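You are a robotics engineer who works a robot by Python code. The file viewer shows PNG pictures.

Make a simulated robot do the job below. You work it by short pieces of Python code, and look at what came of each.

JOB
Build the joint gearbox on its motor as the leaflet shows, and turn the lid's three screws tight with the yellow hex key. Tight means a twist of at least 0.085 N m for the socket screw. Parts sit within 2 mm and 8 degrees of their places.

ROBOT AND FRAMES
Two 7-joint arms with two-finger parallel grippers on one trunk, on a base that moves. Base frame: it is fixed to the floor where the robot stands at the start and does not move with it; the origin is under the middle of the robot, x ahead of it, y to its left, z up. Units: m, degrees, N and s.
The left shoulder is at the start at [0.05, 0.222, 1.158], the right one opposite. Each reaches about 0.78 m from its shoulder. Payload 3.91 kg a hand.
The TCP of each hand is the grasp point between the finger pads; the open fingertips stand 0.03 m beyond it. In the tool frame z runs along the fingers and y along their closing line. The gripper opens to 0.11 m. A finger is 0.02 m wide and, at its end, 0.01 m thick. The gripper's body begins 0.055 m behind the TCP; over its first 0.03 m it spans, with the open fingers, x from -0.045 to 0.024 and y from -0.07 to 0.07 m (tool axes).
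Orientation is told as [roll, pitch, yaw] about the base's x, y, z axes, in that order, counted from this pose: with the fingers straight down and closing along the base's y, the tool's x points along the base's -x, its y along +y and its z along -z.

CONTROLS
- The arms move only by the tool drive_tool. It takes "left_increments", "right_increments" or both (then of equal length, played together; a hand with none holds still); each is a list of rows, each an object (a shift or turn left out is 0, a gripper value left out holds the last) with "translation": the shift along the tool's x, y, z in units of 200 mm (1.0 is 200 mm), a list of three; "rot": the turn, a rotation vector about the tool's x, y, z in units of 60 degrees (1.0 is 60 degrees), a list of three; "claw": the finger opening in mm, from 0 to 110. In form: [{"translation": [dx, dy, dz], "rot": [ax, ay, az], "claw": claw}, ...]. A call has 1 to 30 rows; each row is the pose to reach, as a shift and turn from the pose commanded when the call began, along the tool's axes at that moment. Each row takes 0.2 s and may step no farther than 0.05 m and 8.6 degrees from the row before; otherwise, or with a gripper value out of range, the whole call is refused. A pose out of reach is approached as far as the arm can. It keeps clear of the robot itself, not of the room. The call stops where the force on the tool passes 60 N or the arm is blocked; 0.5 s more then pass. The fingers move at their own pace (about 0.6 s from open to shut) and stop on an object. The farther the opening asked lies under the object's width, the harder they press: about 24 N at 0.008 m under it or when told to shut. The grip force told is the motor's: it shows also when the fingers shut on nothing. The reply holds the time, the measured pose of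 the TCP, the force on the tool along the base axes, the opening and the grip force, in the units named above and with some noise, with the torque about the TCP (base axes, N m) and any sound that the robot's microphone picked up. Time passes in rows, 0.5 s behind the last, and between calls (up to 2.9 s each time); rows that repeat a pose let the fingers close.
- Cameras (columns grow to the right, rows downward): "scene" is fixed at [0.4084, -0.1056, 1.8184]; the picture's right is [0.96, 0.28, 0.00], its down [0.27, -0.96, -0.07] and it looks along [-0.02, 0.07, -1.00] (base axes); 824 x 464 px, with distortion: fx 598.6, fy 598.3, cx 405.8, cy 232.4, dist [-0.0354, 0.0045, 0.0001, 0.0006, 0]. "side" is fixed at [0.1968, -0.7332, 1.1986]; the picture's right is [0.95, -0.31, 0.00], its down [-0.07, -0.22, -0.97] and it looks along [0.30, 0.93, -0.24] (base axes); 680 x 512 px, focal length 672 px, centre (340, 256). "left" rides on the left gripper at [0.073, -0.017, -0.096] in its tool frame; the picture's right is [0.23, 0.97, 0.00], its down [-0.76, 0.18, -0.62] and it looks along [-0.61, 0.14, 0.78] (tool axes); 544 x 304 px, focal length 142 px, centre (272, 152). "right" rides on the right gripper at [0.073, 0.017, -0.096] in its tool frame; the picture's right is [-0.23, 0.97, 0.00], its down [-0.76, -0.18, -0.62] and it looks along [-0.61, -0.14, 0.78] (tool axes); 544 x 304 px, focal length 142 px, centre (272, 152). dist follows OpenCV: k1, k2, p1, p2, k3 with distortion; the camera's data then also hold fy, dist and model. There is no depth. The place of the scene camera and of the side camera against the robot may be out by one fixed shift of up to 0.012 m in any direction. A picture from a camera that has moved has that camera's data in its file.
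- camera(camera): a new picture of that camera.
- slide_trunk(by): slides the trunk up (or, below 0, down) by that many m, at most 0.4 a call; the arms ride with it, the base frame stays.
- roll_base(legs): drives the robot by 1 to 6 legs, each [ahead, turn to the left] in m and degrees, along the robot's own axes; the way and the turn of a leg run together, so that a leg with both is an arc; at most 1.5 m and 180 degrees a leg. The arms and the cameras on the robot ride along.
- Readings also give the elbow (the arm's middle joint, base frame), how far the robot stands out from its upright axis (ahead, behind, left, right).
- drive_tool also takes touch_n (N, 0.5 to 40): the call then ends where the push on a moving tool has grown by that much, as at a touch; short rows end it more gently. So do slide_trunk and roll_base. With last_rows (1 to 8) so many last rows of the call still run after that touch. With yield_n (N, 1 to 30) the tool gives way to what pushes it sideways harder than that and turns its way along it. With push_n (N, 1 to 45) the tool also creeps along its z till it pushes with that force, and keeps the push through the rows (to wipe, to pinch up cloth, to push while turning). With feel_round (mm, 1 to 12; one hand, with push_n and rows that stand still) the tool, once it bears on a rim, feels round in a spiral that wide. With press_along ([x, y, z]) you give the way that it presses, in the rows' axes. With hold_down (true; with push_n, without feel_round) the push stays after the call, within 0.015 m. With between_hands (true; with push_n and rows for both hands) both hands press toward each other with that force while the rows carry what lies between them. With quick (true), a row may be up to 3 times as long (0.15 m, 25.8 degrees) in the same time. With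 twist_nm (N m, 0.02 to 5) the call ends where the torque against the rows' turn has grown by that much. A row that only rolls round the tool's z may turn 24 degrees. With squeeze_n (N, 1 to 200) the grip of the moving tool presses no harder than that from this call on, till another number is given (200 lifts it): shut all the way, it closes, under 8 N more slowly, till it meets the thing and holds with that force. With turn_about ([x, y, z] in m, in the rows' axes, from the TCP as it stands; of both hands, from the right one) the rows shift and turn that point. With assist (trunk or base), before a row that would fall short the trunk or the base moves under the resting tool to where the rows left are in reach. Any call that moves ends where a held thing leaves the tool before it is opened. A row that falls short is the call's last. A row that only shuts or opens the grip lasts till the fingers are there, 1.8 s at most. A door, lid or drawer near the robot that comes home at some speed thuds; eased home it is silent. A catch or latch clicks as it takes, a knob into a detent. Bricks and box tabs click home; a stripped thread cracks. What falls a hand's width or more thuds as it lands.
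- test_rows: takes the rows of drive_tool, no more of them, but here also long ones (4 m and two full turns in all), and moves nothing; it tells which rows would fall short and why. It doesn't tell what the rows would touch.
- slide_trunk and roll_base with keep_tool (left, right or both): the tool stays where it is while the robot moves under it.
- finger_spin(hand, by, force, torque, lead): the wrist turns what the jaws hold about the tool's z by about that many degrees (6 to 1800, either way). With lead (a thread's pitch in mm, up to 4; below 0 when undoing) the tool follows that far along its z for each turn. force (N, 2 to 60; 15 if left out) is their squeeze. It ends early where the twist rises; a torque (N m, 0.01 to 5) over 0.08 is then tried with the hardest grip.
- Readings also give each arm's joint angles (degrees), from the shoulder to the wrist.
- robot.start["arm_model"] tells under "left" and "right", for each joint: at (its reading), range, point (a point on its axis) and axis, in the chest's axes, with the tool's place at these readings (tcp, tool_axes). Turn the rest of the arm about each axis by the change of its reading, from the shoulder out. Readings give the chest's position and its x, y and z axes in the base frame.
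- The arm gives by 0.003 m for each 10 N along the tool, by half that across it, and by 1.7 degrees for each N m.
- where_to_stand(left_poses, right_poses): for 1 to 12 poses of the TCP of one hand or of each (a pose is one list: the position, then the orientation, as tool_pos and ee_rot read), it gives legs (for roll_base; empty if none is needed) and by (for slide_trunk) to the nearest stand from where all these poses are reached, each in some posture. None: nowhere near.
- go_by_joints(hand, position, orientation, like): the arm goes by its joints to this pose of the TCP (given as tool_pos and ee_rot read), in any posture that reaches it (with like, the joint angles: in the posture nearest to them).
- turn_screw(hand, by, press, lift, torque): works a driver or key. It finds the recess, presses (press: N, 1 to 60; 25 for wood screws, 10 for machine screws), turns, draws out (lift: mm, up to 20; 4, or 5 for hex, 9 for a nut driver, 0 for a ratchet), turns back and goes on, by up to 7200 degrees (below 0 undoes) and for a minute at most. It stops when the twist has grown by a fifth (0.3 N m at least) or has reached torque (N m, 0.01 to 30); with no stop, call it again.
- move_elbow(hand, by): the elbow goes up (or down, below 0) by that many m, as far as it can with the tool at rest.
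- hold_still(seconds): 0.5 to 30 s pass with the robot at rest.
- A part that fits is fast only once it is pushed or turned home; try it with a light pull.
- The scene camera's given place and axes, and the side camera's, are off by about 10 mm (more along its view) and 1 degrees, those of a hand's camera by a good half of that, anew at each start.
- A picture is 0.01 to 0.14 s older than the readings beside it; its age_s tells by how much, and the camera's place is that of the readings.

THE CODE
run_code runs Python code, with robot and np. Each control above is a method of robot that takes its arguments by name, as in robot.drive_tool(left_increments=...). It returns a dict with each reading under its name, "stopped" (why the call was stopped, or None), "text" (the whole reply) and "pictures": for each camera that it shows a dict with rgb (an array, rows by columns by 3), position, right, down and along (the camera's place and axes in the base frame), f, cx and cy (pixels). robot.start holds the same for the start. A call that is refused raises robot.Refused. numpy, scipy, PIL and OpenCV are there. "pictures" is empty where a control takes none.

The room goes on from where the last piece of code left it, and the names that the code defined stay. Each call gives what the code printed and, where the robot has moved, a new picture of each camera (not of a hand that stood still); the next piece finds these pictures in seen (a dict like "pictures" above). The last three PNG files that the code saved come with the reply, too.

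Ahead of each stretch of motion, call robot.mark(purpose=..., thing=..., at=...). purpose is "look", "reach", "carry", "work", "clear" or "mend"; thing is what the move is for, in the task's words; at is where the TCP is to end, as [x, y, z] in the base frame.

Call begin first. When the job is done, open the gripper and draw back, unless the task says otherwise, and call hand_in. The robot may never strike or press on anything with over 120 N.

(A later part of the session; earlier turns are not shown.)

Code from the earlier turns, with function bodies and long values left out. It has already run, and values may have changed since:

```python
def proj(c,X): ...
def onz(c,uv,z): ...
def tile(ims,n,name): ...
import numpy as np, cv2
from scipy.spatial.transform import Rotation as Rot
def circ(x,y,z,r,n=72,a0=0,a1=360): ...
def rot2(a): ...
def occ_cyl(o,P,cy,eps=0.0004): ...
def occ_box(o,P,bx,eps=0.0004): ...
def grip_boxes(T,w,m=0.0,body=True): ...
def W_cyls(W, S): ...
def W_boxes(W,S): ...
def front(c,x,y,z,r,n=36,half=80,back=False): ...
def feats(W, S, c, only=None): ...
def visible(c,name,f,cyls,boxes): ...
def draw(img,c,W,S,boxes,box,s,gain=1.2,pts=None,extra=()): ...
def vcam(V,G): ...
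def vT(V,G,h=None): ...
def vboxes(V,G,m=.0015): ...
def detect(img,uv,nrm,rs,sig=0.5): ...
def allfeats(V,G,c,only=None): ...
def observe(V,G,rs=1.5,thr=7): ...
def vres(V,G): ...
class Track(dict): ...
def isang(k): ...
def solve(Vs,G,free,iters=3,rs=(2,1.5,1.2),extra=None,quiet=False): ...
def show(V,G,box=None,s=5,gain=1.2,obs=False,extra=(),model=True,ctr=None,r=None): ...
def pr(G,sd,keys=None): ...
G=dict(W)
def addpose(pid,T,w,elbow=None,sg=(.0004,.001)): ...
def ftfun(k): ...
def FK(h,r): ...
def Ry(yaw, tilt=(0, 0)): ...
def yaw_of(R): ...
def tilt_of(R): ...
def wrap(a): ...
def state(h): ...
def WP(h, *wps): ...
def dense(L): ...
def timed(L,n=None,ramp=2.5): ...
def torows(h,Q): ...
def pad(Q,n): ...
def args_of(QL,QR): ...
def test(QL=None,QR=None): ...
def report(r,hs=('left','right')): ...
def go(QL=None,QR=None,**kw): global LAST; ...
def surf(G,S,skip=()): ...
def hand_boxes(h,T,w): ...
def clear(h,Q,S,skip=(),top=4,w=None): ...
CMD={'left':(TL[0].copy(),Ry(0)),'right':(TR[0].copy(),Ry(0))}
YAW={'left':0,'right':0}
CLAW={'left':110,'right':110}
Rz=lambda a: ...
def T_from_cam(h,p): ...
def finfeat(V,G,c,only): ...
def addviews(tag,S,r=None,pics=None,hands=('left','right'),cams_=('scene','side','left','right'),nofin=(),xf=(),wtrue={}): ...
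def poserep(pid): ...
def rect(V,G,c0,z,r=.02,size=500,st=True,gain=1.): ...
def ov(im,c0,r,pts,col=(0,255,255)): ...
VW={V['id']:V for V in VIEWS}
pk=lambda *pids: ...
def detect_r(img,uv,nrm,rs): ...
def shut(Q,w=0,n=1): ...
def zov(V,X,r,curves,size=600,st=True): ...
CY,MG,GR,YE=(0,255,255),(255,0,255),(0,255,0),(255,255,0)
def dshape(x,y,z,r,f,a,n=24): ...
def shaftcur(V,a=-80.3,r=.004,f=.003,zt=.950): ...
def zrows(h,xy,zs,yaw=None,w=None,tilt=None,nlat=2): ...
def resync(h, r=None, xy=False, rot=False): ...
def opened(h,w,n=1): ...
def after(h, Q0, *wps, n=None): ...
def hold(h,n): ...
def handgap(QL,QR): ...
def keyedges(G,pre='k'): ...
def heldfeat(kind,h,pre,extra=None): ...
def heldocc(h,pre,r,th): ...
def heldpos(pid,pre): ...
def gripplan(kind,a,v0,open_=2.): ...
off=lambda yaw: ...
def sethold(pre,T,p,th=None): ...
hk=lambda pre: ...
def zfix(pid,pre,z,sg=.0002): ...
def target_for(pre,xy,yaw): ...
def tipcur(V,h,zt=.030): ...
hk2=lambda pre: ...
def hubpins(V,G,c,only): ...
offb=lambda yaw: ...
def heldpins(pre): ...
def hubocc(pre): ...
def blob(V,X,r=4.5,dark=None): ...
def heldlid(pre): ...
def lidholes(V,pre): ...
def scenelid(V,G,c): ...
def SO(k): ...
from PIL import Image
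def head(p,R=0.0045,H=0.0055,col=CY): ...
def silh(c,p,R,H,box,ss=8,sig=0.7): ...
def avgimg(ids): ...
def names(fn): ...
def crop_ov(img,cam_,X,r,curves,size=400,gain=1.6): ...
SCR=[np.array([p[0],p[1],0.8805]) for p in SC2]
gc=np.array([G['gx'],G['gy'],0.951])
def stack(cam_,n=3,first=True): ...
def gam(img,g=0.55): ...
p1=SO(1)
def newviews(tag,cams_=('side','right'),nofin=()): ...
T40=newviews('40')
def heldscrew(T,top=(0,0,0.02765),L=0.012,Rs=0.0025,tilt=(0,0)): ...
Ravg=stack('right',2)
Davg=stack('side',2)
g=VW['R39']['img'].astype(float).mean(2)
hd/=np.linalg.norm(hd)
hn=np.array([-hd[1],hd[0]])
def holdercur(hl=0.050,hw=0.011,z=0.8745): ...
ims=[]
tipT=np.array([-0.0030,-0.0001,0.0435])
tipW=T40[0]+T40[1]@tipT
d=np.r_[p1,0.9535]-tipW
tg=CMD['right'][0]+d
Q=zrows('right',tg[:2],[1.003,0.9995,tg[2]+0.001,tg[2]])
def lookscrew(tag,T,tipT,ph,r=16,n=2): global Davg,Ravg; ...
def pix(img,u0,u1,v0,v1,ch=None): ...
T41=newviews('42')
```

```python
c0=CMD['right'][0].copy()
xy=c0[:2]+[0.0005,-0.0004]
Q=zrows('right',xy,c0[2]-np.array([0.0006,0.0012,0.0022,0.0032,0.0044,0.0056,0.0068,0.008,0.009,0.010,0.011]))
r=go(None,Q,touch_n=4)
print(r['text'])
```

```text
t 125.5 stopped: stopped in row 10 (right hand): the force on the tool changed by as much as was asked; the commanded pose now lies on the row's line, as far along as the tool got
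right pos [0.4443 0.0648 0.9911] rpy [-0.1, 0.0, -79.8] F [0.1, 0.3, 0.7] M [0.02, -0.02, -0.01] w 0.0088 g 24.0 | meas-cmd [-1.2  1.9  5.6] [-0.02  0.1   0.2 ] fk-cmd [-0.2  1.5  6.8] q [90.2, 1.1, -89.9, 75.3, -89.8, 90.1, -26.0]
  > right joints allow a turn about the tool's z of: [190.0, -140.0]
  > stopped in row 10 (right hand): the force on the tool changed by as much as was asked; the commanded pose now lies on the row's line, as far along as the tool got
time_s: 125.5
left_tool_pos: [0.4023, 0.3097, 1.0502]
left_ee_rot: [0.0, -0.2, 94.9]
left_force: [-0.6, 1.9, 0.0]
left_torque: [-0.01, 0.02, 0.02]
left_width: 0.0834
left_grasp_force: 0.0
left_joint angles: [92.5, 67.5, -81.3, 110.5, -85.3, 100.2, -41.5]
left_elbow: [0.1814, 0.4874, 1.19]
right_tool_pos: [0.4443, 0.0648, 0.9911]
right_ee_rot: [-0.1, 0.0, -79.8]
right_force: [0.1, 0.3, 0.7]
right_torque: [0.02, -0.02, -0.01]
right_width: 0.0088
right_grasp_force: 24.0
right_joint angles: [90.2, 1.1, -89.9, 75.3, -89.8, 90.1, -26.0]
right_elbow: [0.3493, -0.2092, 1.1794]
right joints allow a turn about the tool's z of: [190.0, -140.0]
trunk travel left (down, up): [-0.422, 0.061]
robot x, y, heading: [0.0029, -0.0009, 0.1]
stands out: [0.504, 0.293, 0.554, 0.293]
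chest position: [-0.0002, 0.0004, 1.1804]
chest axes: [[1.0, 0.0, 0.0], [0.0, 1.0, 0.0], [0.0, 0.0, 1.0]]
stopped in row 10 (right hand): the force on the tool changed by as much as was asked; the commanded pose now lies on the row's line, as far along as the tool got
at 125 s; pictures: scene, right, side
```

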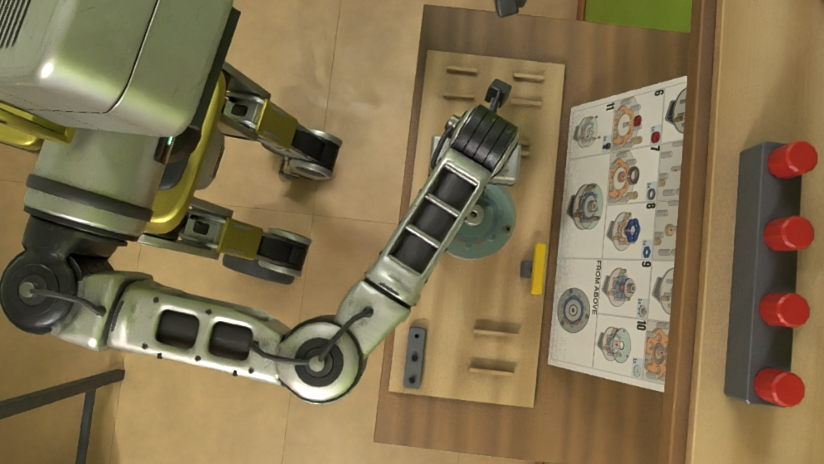

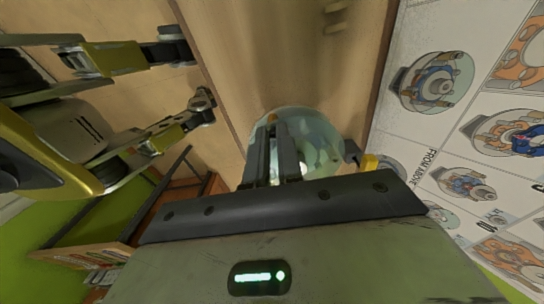

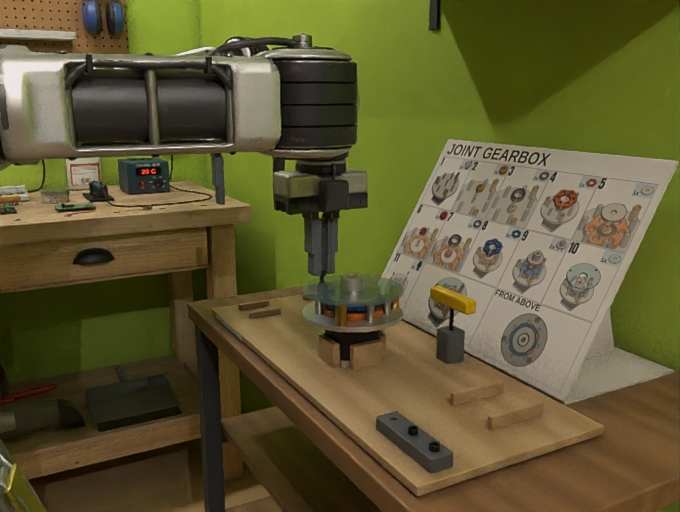

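```python
resync('right')
print(CMD['right'][0])
T43=newviews('43')
lookscrew('43',T43,tipT,p1)
pix(Ravg,266,280,118,141)
pix(Davg,314,329,272,288,1)
```

```text
[0.44550401 0.06285109 0.99089   ]
r43 vis [444.6  66.  991.1] yaw -79.72 tilt [ 0.03 -0.18] |read [-0.3 -1.2 -0. ] [-0.05  0.28 -0.08] |cam [ 1.2 -3.5  0.7] [ 0.06  0.21 -0.12] |fk [ 0.7 -1.7  1.2] [ 0.02  0.21 -0.09] |cmd [ 0.9 -3.2 -0.2] [-0.03  0.18 -0.28]
tip [445.18  63.09 947.62] hole [445.61  62.74] tip-hole [-0.43  0.35]
px tip [272.72 127.32] [321.04 282.72] hole [array([273.12, 127.34]), array([273.18, 129.12])]
    266 267 268 269 270 271 272 273 274 275 276 277 278 279
118 108  94  72  74  70  66  55  48  49  51  49  51  58  64
119 106  87  70  73  70  66  57  55  59  61  60  64  62  62
120 104  82  69  73  70  68  63  66  72  71  71  70  63  60
121 102  82  72  71  70  73  76  73  74  73  70  66  61  59
122  98  83  74  72  75  75  75  70  67  67  65  61  59  58
123  92  79  76  77  75  69  63  57  56  58  59  59  57  60
124  77  75  74  72  63  54  47  47  48  51  59  63  60  62
125  70  73  68  63  54  43  42  43  41  44  61  66  61  63
126  62  64  59  56  47  37  34  30  29  38  64  68  63  63
127  55  58  57  57  46  35  30  25  16  30  66  70  64  62
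128  49  63  65  61  45  29  24  22  13  28  65  70  63  61
129  41  64  71  58  35  24  22  20  16  32  66  70  63  60
130  30  48  57  40  23  21  22  19  19  36  66  69  65  60
131  25  29  37  26  19  22  23  23  22  35  66  67  65  62
132  27  24  31  23  21  26  34  35  28  35  63  67  63  63
133  28  30  34  21  20  28  31  29  23  32  65  66  63  62
134  28  31  34  17  13  15  15  13  10  29  65  68  63  61
135  29  32  31  13   4   6   3   4   6  27  63  69  63  60
136  30  31  29  11   5   6   4   5   7  25  58  67  61  59
137  31  30  28  16  22  28  26  23  21  32  57  66  59  59
138  32  31  27  31  61  72  68  66  63  65  65  63  57  54
139  33  32  25  41  87  93  88  88  91  88  77  63  58  57
140  34  31  26  42  88  92  83  80  78  76  76  65  59  59
    314 315 316 317 318 319 320 321 322 323 324 325 326 327 328
272  61  65  66  62  60  64  58  32  24  20  19  28  32  43  51
273  58  62  65  61  58  61  59  31  25  23  21  39  52  60  62
274  55  61  64  60  57  61  52  28  25  21  18  49  96 108 102
275  65  66  68  68  69  64  41  24  26  23  37  75 113 119 120
276 109 106 106 106 103  87  39  19  22  33  77 111 110 103 109
277 124 122 122 120 119  97  40  15  19  41  90 107 102  98 102
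278 116 117 118 114 114  95  39  13  19  50 101 105 102 101 102
279 105 105 107 106 109  92  39  17  19  47 102 107 103 102 102
280 107 108 110 110 112  93  42  27  25  41  86 104  99 101 103
281 106 107 109 112 110  83  40  29  28  39  72  94  96  96  97
282 105 106 108 109  96  63  39  37  34  44  63  73  77  79  79
283 100 101 102  99  75  55  52  53  51  53  57  60  67  71  71
284  84  84  88  84  64  56  55  55  55  57  57  57  63  68  69
285  78  79  80  74  59  57  59  60  61  61  57  53  57  64  69
286  80  80  79  71  60  59  61  63  62  59  55  52  53  61  71
287  81  81  80  72  62  61  64  64  61  59  58  57  57  60  71
at 125 s; pictures: a.png
```

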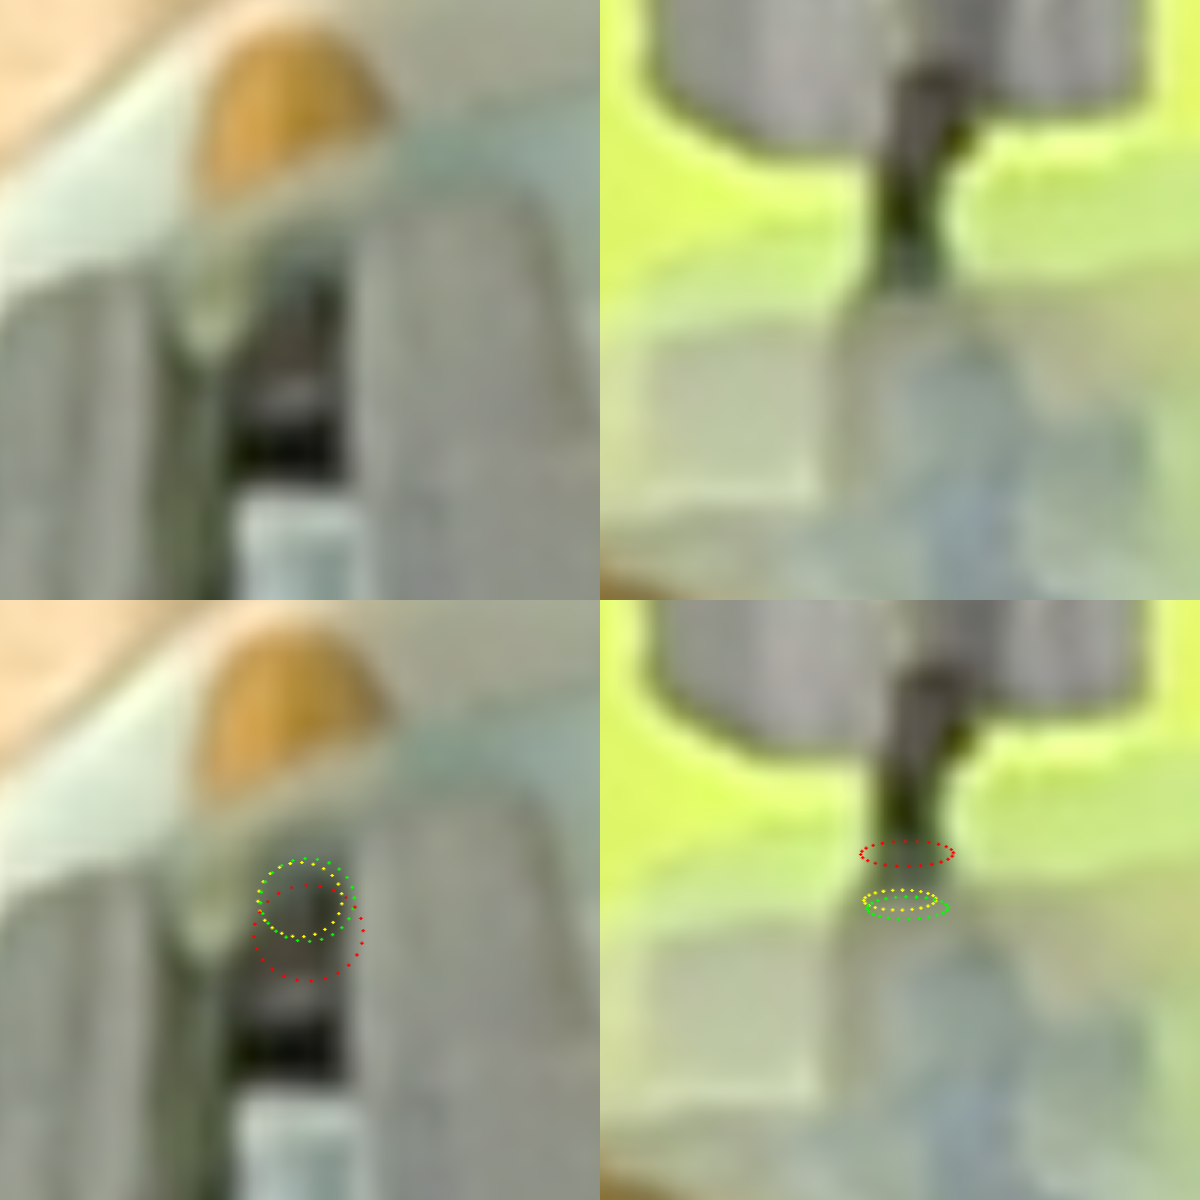

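```python
robot.mark(purpose='work',thing='first socket screw',at=[float(p1[0]),float(p1[1]),0.990])
ax_=np.array([-0.0029,0.0002,0.0])
angs=[8,24,46,68,90,112,134,154,168]
rows=[dict(rot=[0,0,a_/60]) for a_ in angs]
r=robot.drive_tool(right_increments=rows,turn_about=[float(v) for v in ax_],push_n=3.5,twist_nm=0.15)
LAST=r
print('\n'.join(l for l in r['text'].split('\n') if not l.startswith('left')))
```

```text
time_s: 127.8
right_tool_pos: [0.4468, 0.0613, 0.991]
right_ee_rot: [0.1, -0.1, 112.3]
right_force: [-2.6, 4.9, 1.3]
right_torque: [0.18, 0.02, -0.01]
right_width: 0.0088
right_grasp_force: 23.5
right_joint angles: [90.3, 1.9, -90.2, 75.8, -89.5, 89.8, 141.7]
right_elbow: [0.3482, -0.2113, 1.1794]
right joints allow a turn about the tool's z of: [30.0, -310.0]
trunk travel left (down, up): [-0.422, 0.061]
robot x, y, heading: [0.0029, -0.0009, 0.1]
stands out: [0.507, 0.293, 0.555, 0.293]
chest position: [-0.0005, 0.0009, 1.1804]
chest axes: [[1.0, 0.0001, 0.0004], [-0.0001, 1.0, -0.0005], [-0.0004, 0.0005, 1.0]]
at 128 s; pictures: scene, right, side
```

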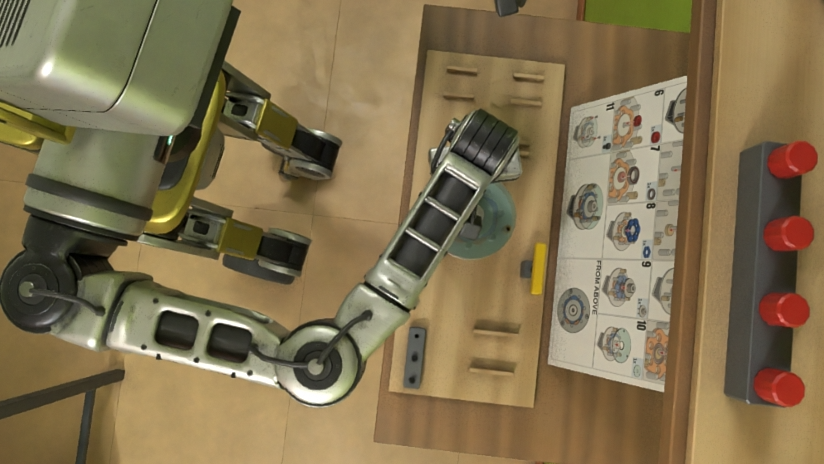

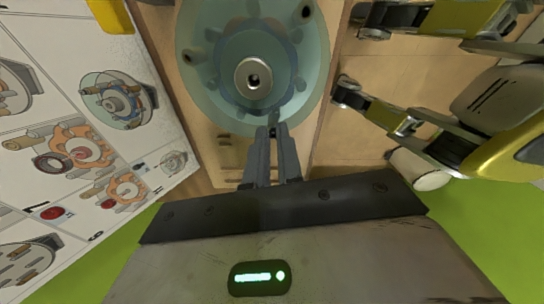

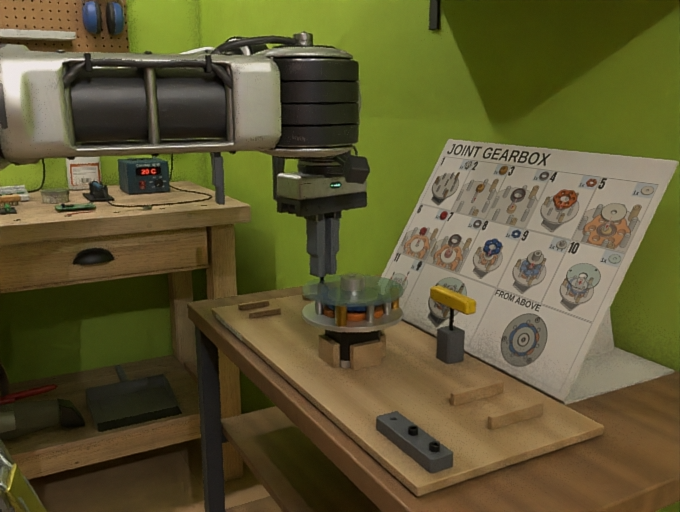

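```python
def setcmd_turn(h,ang,ax):
    t,R=CMD[h]
    Rz_=Rot.from_rotvec([0,0,np.radians(ang)]).as_matrix()
    CMD[h]=(t+R@ax-R@Rz_@ax,R@Rz_); YAW[h]=YAW[h]-ang
setcmd_turn('right',168,ax_)
print(CMD['right'][0],YAW['right'])
resync('right'); print(CMD['right'][0],YAW['right'],state('right'))
T44=newviews('44',cams_=('scene','side','right'))
print('hole in tool',np.round(T44[1].T@(np.r_[p1,0.949]-T44[0])*1000,2))
lookscrew('44',T44,tipT,p1)
pix(Ravg,266,280,118,141)
pix(Davg,314,329,270,288,1)
```

```text
[0.44747634 0.05741596 0.99089   ] -248.0
[0.44747634 0.05741596 0.99061   ] -248.0 [   0.44747634    0.05741596    0.99061    -248.            0.           -0.            0.        ]
r44 vis [446.7  59.2 990.4] yaw 113.65 tilt [0.32 0.07] |read [0.1 2.1 0.6] [-0.27  0.07 -1.35] |cam [-0.1  1.1  0.2] [-0.26 -0.07 -1.47] |fk [-0.4  1.2  1.1] [-0.22  0.06 -1.45] |cmd [ 0.8 -1.8  0.2] [-0.32 -0.06 -1.65]
hole in tool [-3.48 -0.37 41.47]
tip [445.56  62.2  946.97] hole [445.61  62.74] tip-hole [-0.06 -0.54]
px tip [272.72 127.32] [321.52 283.35] hole [array([272.58, 127.79]), array([272.62, 129.6 ])]
    266 267 268 269 270 271 272 273 274 275 276 277 278 279
118 107 100  71  63  63  60  57  56  54  55  55  54  71 114
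119 107  99  69  63  62  60  57  55  55  56  56  56  86 129
120 107  96  67  62  62  60  57  55  55  55  53  60 100 140
121 106  96  66  61  61  59  55  54  53  53  54  67 109 128
122 107  96  64  59  57  55  53  53  54  56  56  64  85  86
123 105  92  62  56  55  51  51  52  55  59  55  55  54  53
124 103  85  59  52  51  50  49  50  54  61  58  57  54  53
125  89  71  51  50  51  51  50  52  59  65  60  61  57  53
126  76  67  53  54  54  52  47  49  60  63  61  63  61  55
127  69  64  59  60  55  46  39  39  42  45  59  66  63  56
128  63  68  65  60  45  25  18  18  18  31  59  68  64  53
129  56  73  75  56  33  16  11  11  12  28  59  69  66  53
130  57  68  67  38  17  13  11  13  14  29  60  70  69  54
131  61  66  61  30  14  19  26  28  22  28  61  69  68  56
132  60  64  63  30  17  33  51  58  41  27  57  67  68  59
133  56  69  77  38  24  26  37  44  34  23  54  65  66  59
134  54  63  80  43  26  15  11  15  11  18  52  65  64  56
135  60  63  65  34  19   9   0   0   0  15  49  65  62  54
136  62  62  57  29  16   6   0   0   0  14  46  64  61  53
137  54  59  60  39  25  19  20  21  19  21  45  63  59  54
138  62  68  66  62  58  57  61  64  61  47  47  58  58  54
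139  64  69  63  62  78  87  85  94  92  76  57  55  57  54
140  59  66  64  60  77  90  91  95  95  93  74  56  57  56
    314 315 316 317 318 319 320 321 322 323 324 325 326 327 328
270  54  54  53  52  57  63  64  63  60  59  55  45  41  45  44
271  53  54  54  53  59  64  65  63  59  55  52  44  41  42  41
272  53  53  54  53  58  64  65  64  58  53  50  43  39  41  41
273  50  50  52  53  59  67  67  65  57  53  50  42  46  53  51
274  42  45  48  52  56  64  67  64  56  54  48  48  80  92  86
275  55  50  44  49  57  63  68  63  56  49  50  63 100 109 113
276 109  96  71  61  62  64  60  55  47  45  69  93 104 106 109
277 122 123 118 112 105  82  45  23  14  35  85 102 102 102 103
278 117 121 124 121 120  99  47   9   2  43  98 105 100 100 101
279 104 105 108 108 109  99  49  10   6  40  98 107 101 101 101
280 106 108 108 109 110  97  47  18  17  37  78 100  99 102 103
281 103 106 108 108 109  88  41  28  29  45  74  94  97  98  98
282 105 105 106 105  99  70  38  35  31  47  71  81  82  83  82
283 102 102  97  89  78  63  54  50  40  45  60  64  68  72  71
284  84  83  84  78  64  61  60  58  54  54  55  59  67  70  70
285  77  77  76  72  61  59  60  61  63  63  59  56  61  66  68
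286  80  78  76  70  60  60  60  62  64  64  59  54  55  61  69
287  80  79  77  71  63  60  63  65  65  64  63  60  57  59  68
at 128 s; pictures: a.png
```

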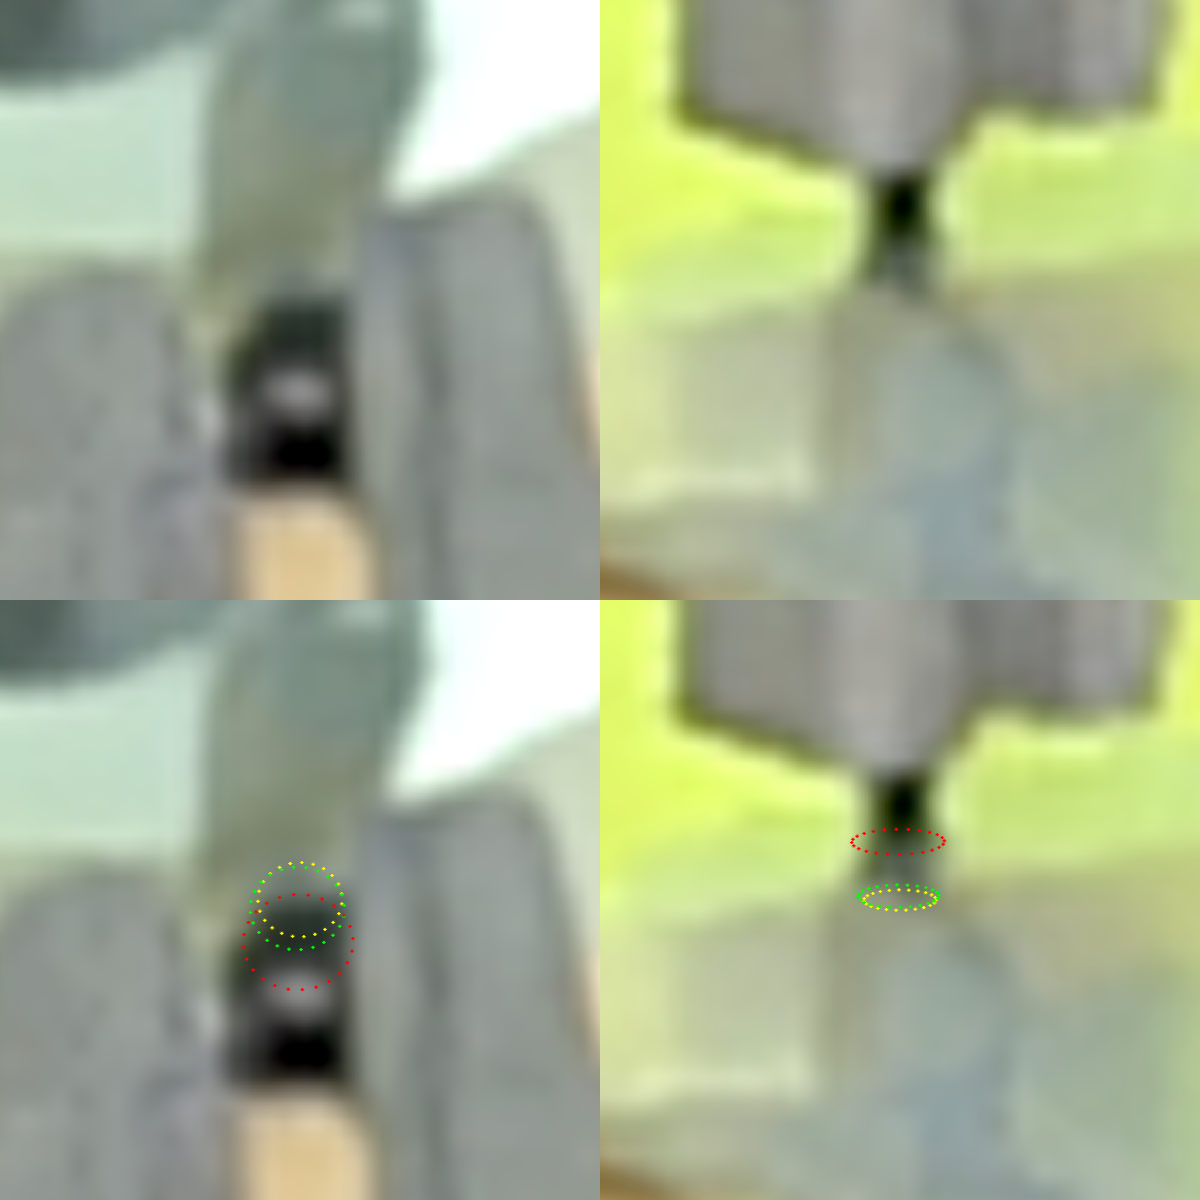

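```python
ims=[]
for vid in ['S38','S44']:
    V=VW[vid]; ims.append(crop_ov(V['img'].astype(float),vcam(V,G),gc,52,[(circ(*SO(k),0.949,0.0032,n=14),CY) for k in range(3)]+[(circ(G['gx'],G['gy'],0.951,0.0629),MG)],size=700,gain=1.5))
for vid in ['D40','D44']:
    V=VW[vid]; ims.append(crop_ov(V['img'].astype(float),vcam(V,G),gc-[0,0,0.035],58,[(circ(*SO(k),0.9227,0.005,n=14),CY) for k in range(3)],size=700,gain=1.8))
tile(ims,2,'a.png')
Image.fromarray(show(VW['R44'],G,s=3,box=(100,0,440,200),obs=True)).save('b.png')
for k in (0,2):
    X=np.r_[SO(k),0.949]
    for vid in ['S38','S44','R44']:
        V=VW[vid]; uv=blob(V,X,r=4,dark=True)
        print(k,vid,np.round(SO(k)*1000,2),np.round(onz(vcam(V,G),uv,0.949)*1000,2))
```

```text
0 S38 [525.25  10.78] [525.25  10.51 949.  ]
0 S44 [525.25  10.78] [525.56  10.79 949.  ]
0 R44 [525.25  10.78] [525.45  10.14 949.  ]
2 S38 [440.43 -32.21] [439.99 -31.53 949.  ]
2 S44 [440.43 -32.21] [433.46 -35.87 949.  ]
2 R44 [440.43 -32.21] [440.02 -32.2  949.  ]
at 128 s; pictures: a.png, b.png
```

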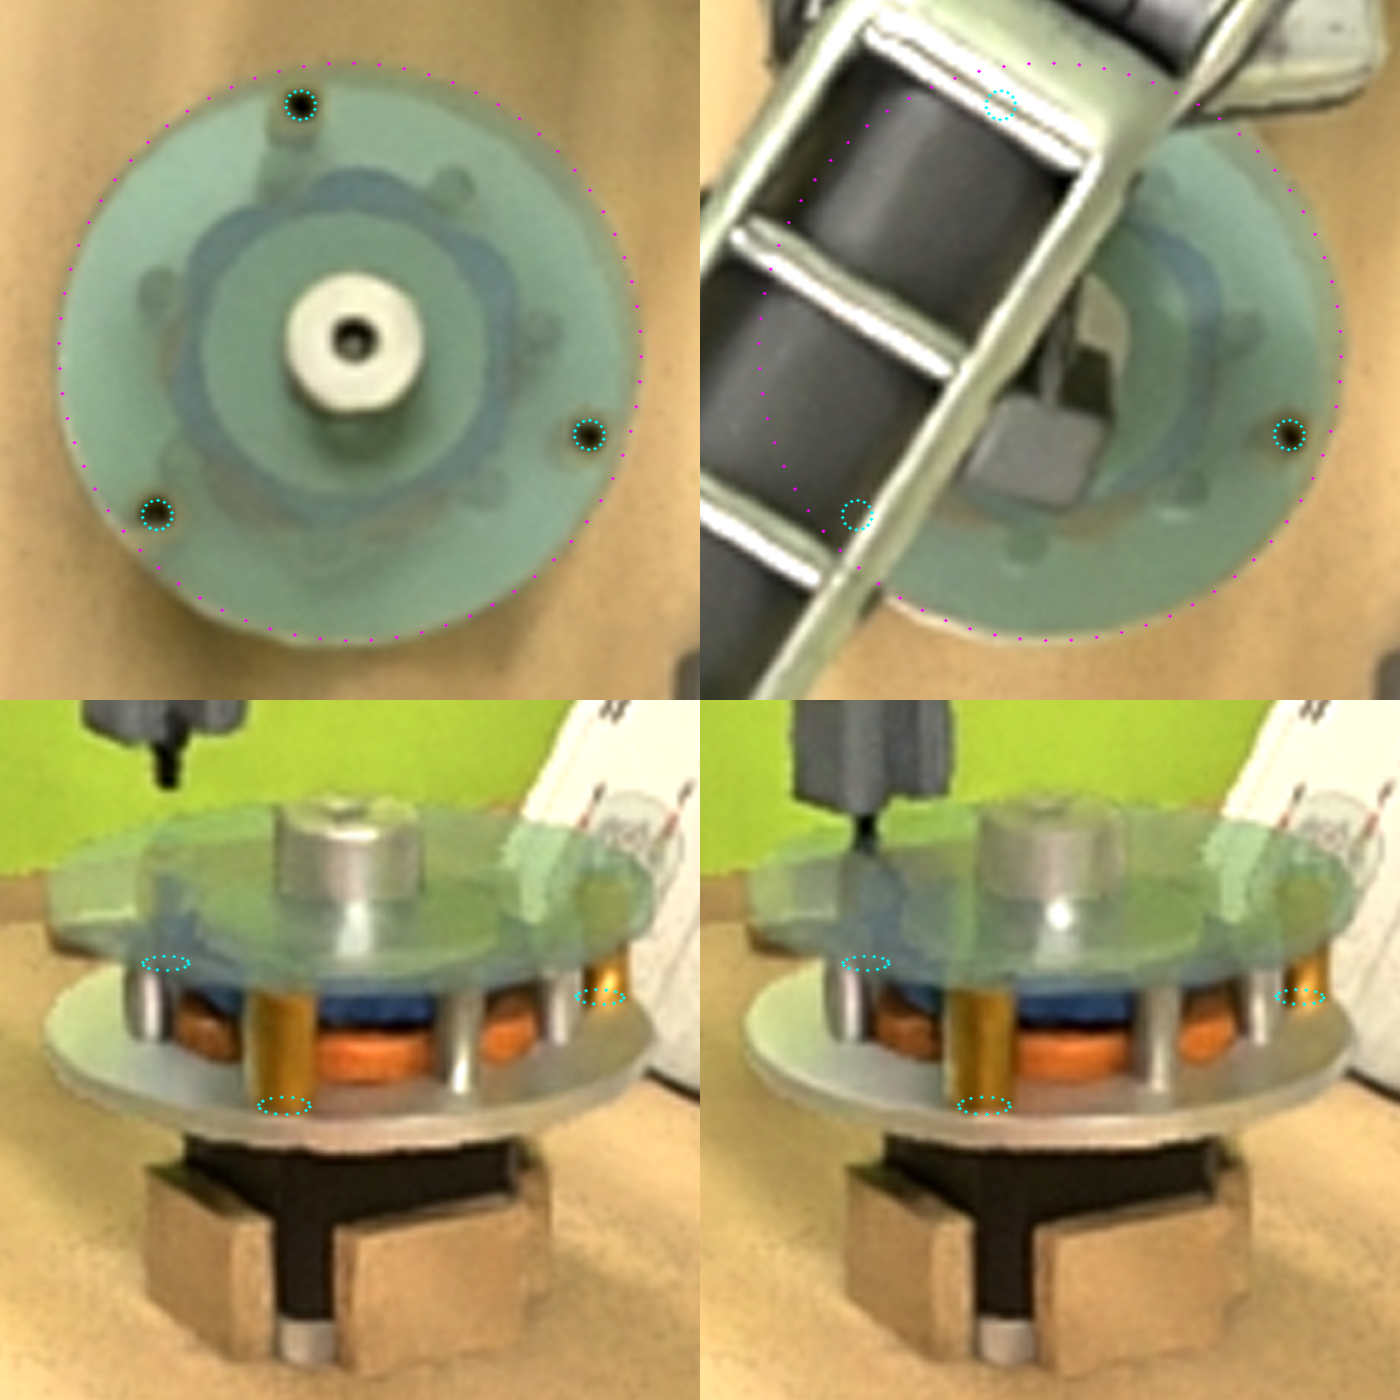

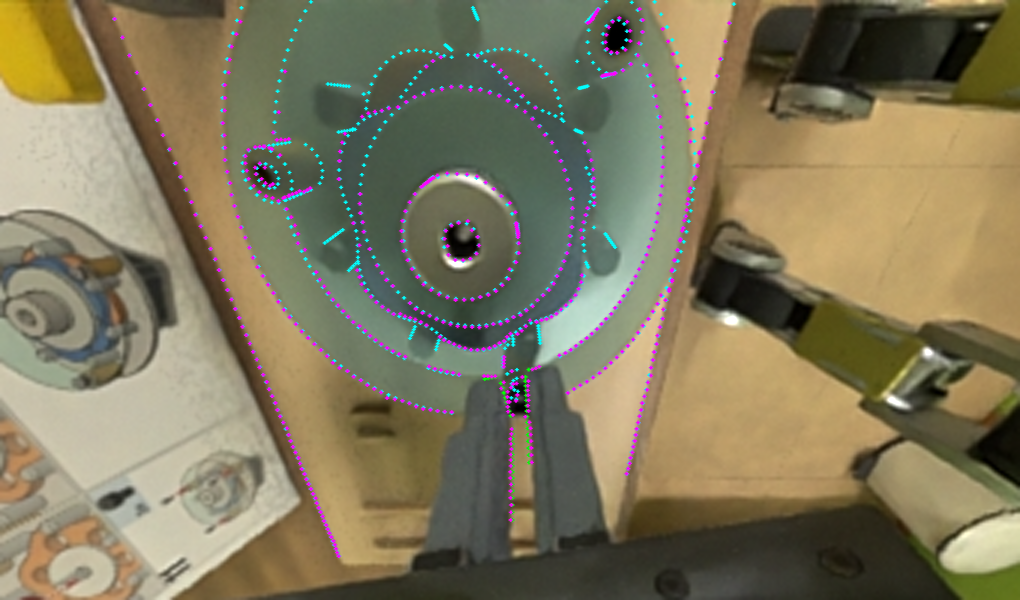

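```python
s0=state('right')
xy=p1-np.array([-0.00065,0.0021]); z=0.9890
Q=[s0.copy()]; Q[0][6]=17
Q.append(Q[0].copy())
q=Q[0].copy(); q[:2]=xy; q[2]=z; q[3]+=6; Q.append(q)
for yw in [-222,-198,-174,-150,-126,-104,-88,-80]:
    q=q.copy(); q[3]=yw; Q.append(q)
Q=np.array(Q); print(np.round(Q,4))
r=go(None,Q)
```

```text
[[   0.4475    0.0574    0.9906 -248.        0.       -0.       17.    ]
 [   0.4475    0.0574    0.9906 -248.        0.       -0.       17.    ]
 [   0.4463    0.0606    0.989  -242.        0.       -0.       17.    ]
 [   0.4463    0.0606    0.989  -222.        0.       -0.       17.    ]
 [   0.4463    0.0606    0.989  -198.        0.       -0.       17.    ]
 [   0.4463    0.0606    0.989  -174.        0.       -0.       17.    ]
 [   0.4463    0.0606    0.989  -150.        0.       -0.       17.    ]
 [   0.4463    0.0606    0.989  -126.        0.       -0.       17.    ]
 [   0.4463    0.0606    0.989  -104.        0.       -0.       17.    ]
 [   0.4463    0.0606    0.989   -88.        0.       -0.       17.    ]
 [   0.4463    0.0606    0.989   -80.        0.       -0.       17.    ]]
t 131.0 stopped: None
right pos [0.4453 0.0615 0.9878] rpy [0.1, -0.2, -79.9] F [-0.8, -0.7, 0.5] M [0.03, 0.01, 0.02] w 0.0168 g 0.1 | meas-cmd [-1.   0.9 -1.2] [-0.18 -0.13  0.1 ] fk-cmd [-0.6  1.  -0.5] q [90.1, 1.4, -90.5, 75.6, -89.9, 89.8, -25.9]
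  > right joints allow a turn about the tool's z of: [190.0, -140.0]
at 131 s; pictures: scene, right, side
```

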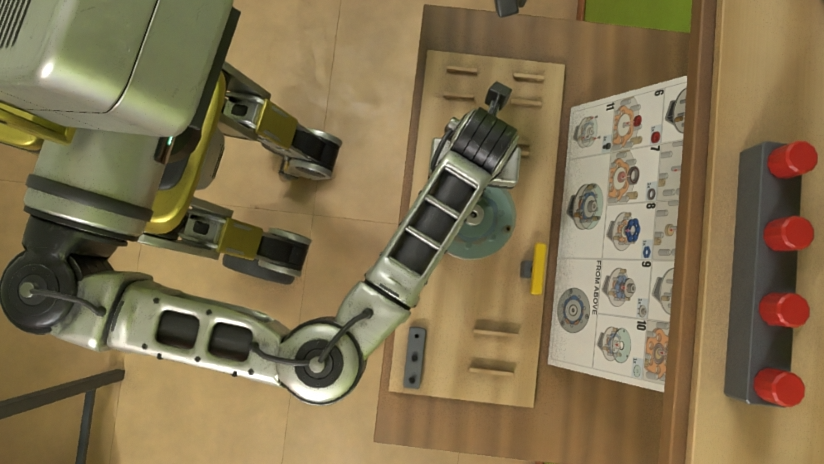

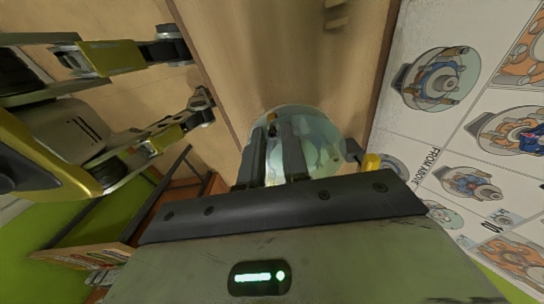

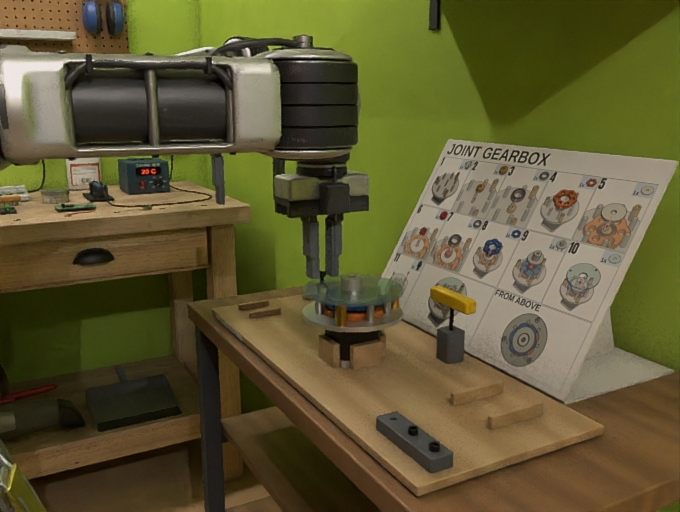

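```python
T45=newviews('45')
def lookstand(tag,ph,ztop,r=16,n=2,cams=('R','D')):
    global Ravg,Davg
    Ravg=stack('right',n); Davg=stack('side',n)
    cR_=vcam(VW['R'+tag],G); cD_=vcam(VW['D'+tag],G)
    X=np.r_[ph,ztop-0.004]
    cur=[(circ(*ph,ztop,0.0045,n=30),CY),(circ(*ph,ztop-0.006,0.0045,n=30),MG),(circ(*ph,0.951,0.0032,n=24),(255,0,0))]
    ims=[crop_ov(gam(Ravg,0.7),cR_,X,r,[],size=600,gain=1.5),crop_ov(gam(Davg,0.7),cD_,X,r,[],size=600,gain=1.7),
     crop_ov(gam(Ravg,0.7),cR_,X,r,cur+tipcur(VW['R'+tag],'right'),size=600,gain=1.5),crop_ov(gam(Davg,0.7),cD_,X,r,cur+tipcur(VW['D'+tag],'right'),size=600,gain=1.7)]
    tile(ims,2,'a.png')
    print('px top',np.round(proj(cR_,np.r_[ph,ztop][None])[0]-0.5,2),np.round(proj(cD_,np.r_[ph,ztop][None])[0]-0.5,2))
print('hole in tool',np.round(T45[1].T@(np.r_[p1,0.9627]-T45[0])*1000,2))
lookstand('45',p1,0.9627)
pix(Davg,314,329,266,286,1)
```

```text
r45 vis [445.5  63.1 987.2] yaw -79.95 tilt [-0.12 -0.24] |read [-0.2 -1.6  0.6] [-0.06  0.11  0.05] |cam [ 0.7 -1.6 -0.4] [-0.1   0.24  0.  ] |fk [ 0.1 -1.5  1.3] [-0.16  0.2   0.04] |cmd [ 0.8 -2.4  1.8] [ 0.12  0.24 -0.05]
hole in tool [-0.29 -0.03 24.53]
px top [272.4  134.47] [321.35 271.52]
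    314 315 316 317 318 319 320 321 322 323 324 325 326 327 328
266  68  65  64  61  65  94 127 124 119 119 118  72  46  45  46
267  67  65  65  62  63  91 125 125 120 122 119  70  46  50  47
268  66  66  64  63  64  94 124 123 120 123 121  69  47  49  44
269  67  66  63  64  64  92 123 124 124 127 119  67  48  49  45
270  65  66  63  65  61  69 102 122 127 127 108  64  47  43  43
271  65  65  65  67  63  53  40  49  55  60  53  40  41  39  37
272  67  66  65  70  66  58  17   8  18  25  18  27  44  45  38
273  71  69  68  76  69  63  20  11  20  20  10  26  50  42  39
274  72  69  67  71  69  64  20  14  22  22  10  33  77  60  52
275  70  68  65  69  71  66  22  16  24  24  23  54 103  96  90
276  71  70  64  69  72  64  21  13  19  27  59  92 107 100 106
277  70  71  65  72  73  62  25  14  12  38  91 105 102  98 101
278  72  77  75  79  81  79  40  17  11  46 102 103  99  97  97
279 101 101  99  96 100  91  41  13   8  42 100 102  96  94  94
280 102 104 104 105 109 102  50  24  23  42  83  96  93  92  92
281  98 101 101 106 108  96  49  34  39  55  80  92  89  88  87
282  93  95  98  96  94  75  41  38  36  53  72  78  80  78  74
283  86  83  79  71  71  61  51  46  39  46  54  58  69  72  69
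284  78  75  69  58  57  57  54  54  55  57  52  53  65  68  68
285  77  76  71  57  56  59  62  65  70  70  58  50  57  65  68
at 131 s; pictures: a.png
```

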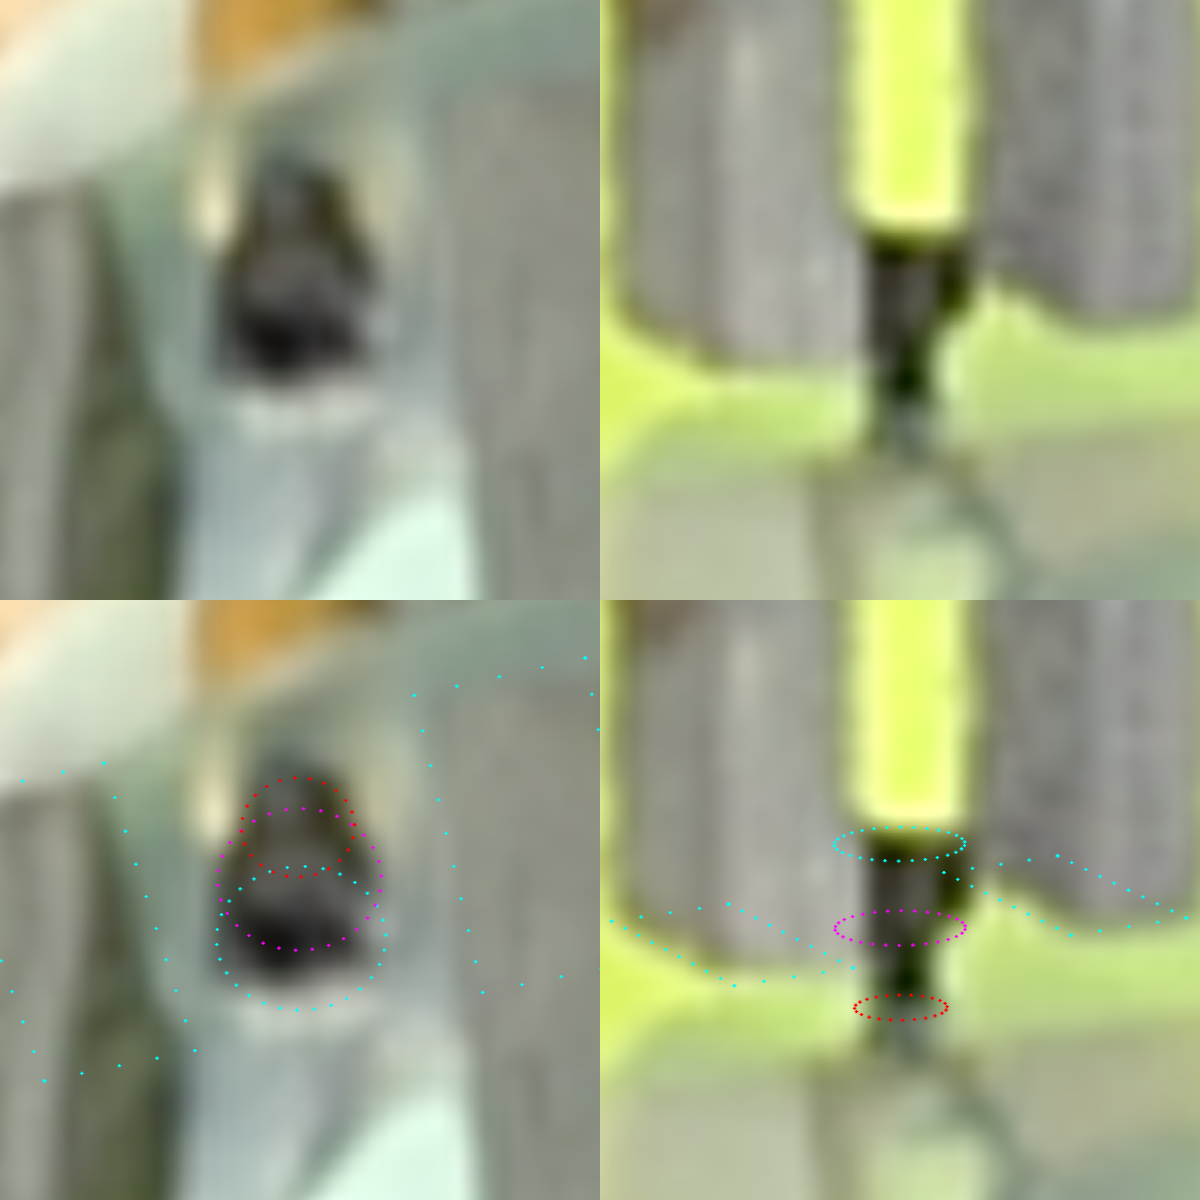

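```python
def rtxt(r): print('\n'.join(l for l in r['text'].split('\n') if not l.startswith(('left','chest','stands','robot x','right_elbow'))))
r=robot.finger_spin(hand='right',by=720,lead=0.8,force=15)
LAST=r; rtxt(r)
```

```text
time_s: 173.3
right_tool_pos: [0.4447, 0.0617, 0.9873]
right_ee_rot: [0.0, 0.0, -80.7]
right_force: [0.2, 0.4, -0.1]
right_mean force: [0.05, -0.33, -0.11]
right_torque: [0.0, 0.0, -0.03]
right_width: 0.0169
right_grasp_force: 0.1
right_joint angles: [90.2, 1.4, -90.8, 75.7, -89.7, 89.3, -25.1]
trunk travel left (down, up): [-0.422, 0.061]
fingers rolled: 720.0
strokes: 6
at 173 s; pictures: scene, side
```

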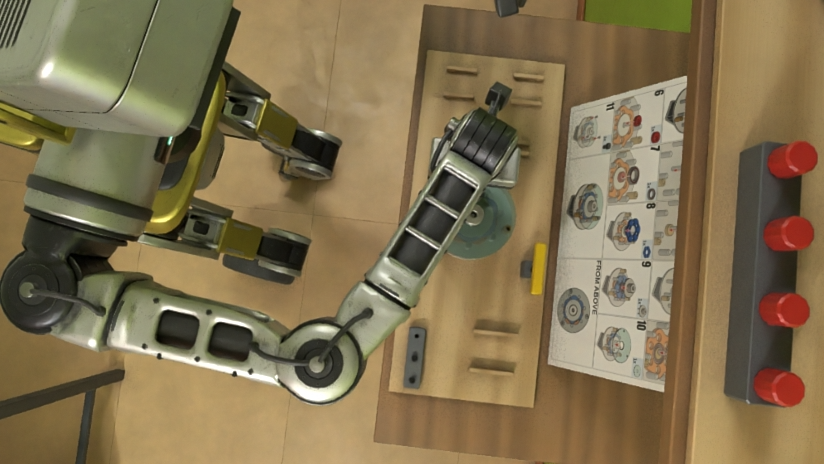

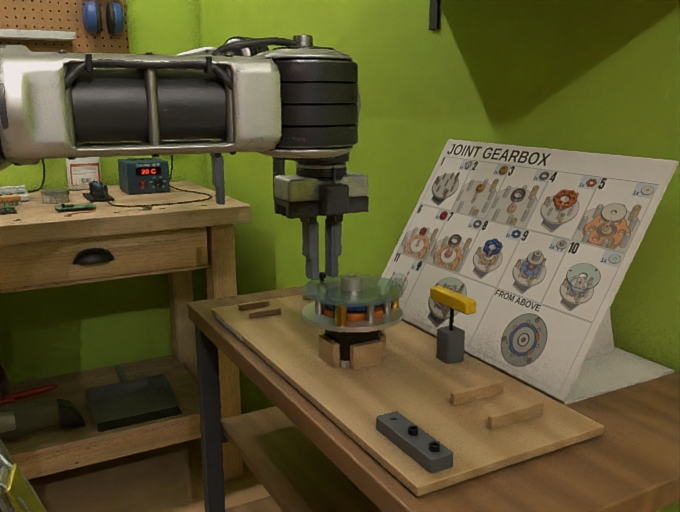

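```python
seen['right']=robot.camera(camera='right')['pictures']['right']
CMD['right']=(CMD['right'][0]-[0,0,0.0016],CMD['right'][1]); CLAW['right']=17.0
T46=newviews('46')
print('hole in tool',np.round(T46[1].T@(np.r_[p1,0.9611]-T46[0])*1000,2))
lookstand('46',p1,0.9611)
pix(Davg,314,329,266,286,1)
```

```text
r46 vis [445.5  63.8 986.4] yaw -80.62 tilt [ 0.06 -0.04] |read [-0.8 -2.1  0.9] [-0.06  0.04 -0.08] |cam [ 0.4 -1.6  0.4] [-0.11  0.01 -0.15] |fk [-0.2 -1.2  1.3] [-0.11 -0.03  0.01] |cmd [ 0.8 -3.1  1. ] [-0.06  0.04  0.62]
hole in tool [-1.07 -0.06 25.25]
px top [272.54 134.73] [321.36 272.72]
    314 315 316 317 318 319 320 321 322 323 324 325 326 327 328
266  68  63  65  62  72 113 124 121 122 123 105  59  45  49  48
267  67  64  66  65  72 115 123 120 122 126 115  61  45  46  45
268  68  64  68  63  71 115 122 120 122 127 119  62  41  41  41
269  66  63  67  62  71 111 119 119 121 126 115  60  40  42  42
270  66  63  66  64  68 100 116 119 121 124  99  54  41  42  43
271  67  64  68  65  70  99 110 116 116 118  92  58  44  42  43
272  67  66  67  65  69  79  63  54  58  68  59  54  46  42  42
273  68  68  70  66  69  54  30  21  28  34  35  41  45  43  42
274  70  68  71  64  67  32  12  18  24  23  18  30  52  47  42
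275  72  68  72  68  67  30  11  18  23  22  14  31  70  62  50
276  73  70  72  71  68  36  11  17  21  20  12  35  84  83  77
277  73  69  69  67  64  38  13  15  17  19  29  52  90  94  94
278  73  70  66  64  68  59  26  15  16  34  71  87  93  92  92
279  70  75  72  66  70  67  29  12  12  39  86  94  91  91  90
280  92  94  95  91  89  83  46  24  22  42  72  84  85  86  87
281  97  98  99  99  98  89  53  40  42  58  75  84  85  83  84
282  86  87  89  94  92  73  47  47  47  57  70  74  76  76  73
283  83  82  81  77  78  68  57  53  45  47  54  57  65  68  69
284  79  78  74  65  62  61  58  58  55  53  50  51  61  66  66
285  79  77  74  65  60  63  64  65  66  67  60  55  56  63  66
at 173 s; pictures: a.png
```

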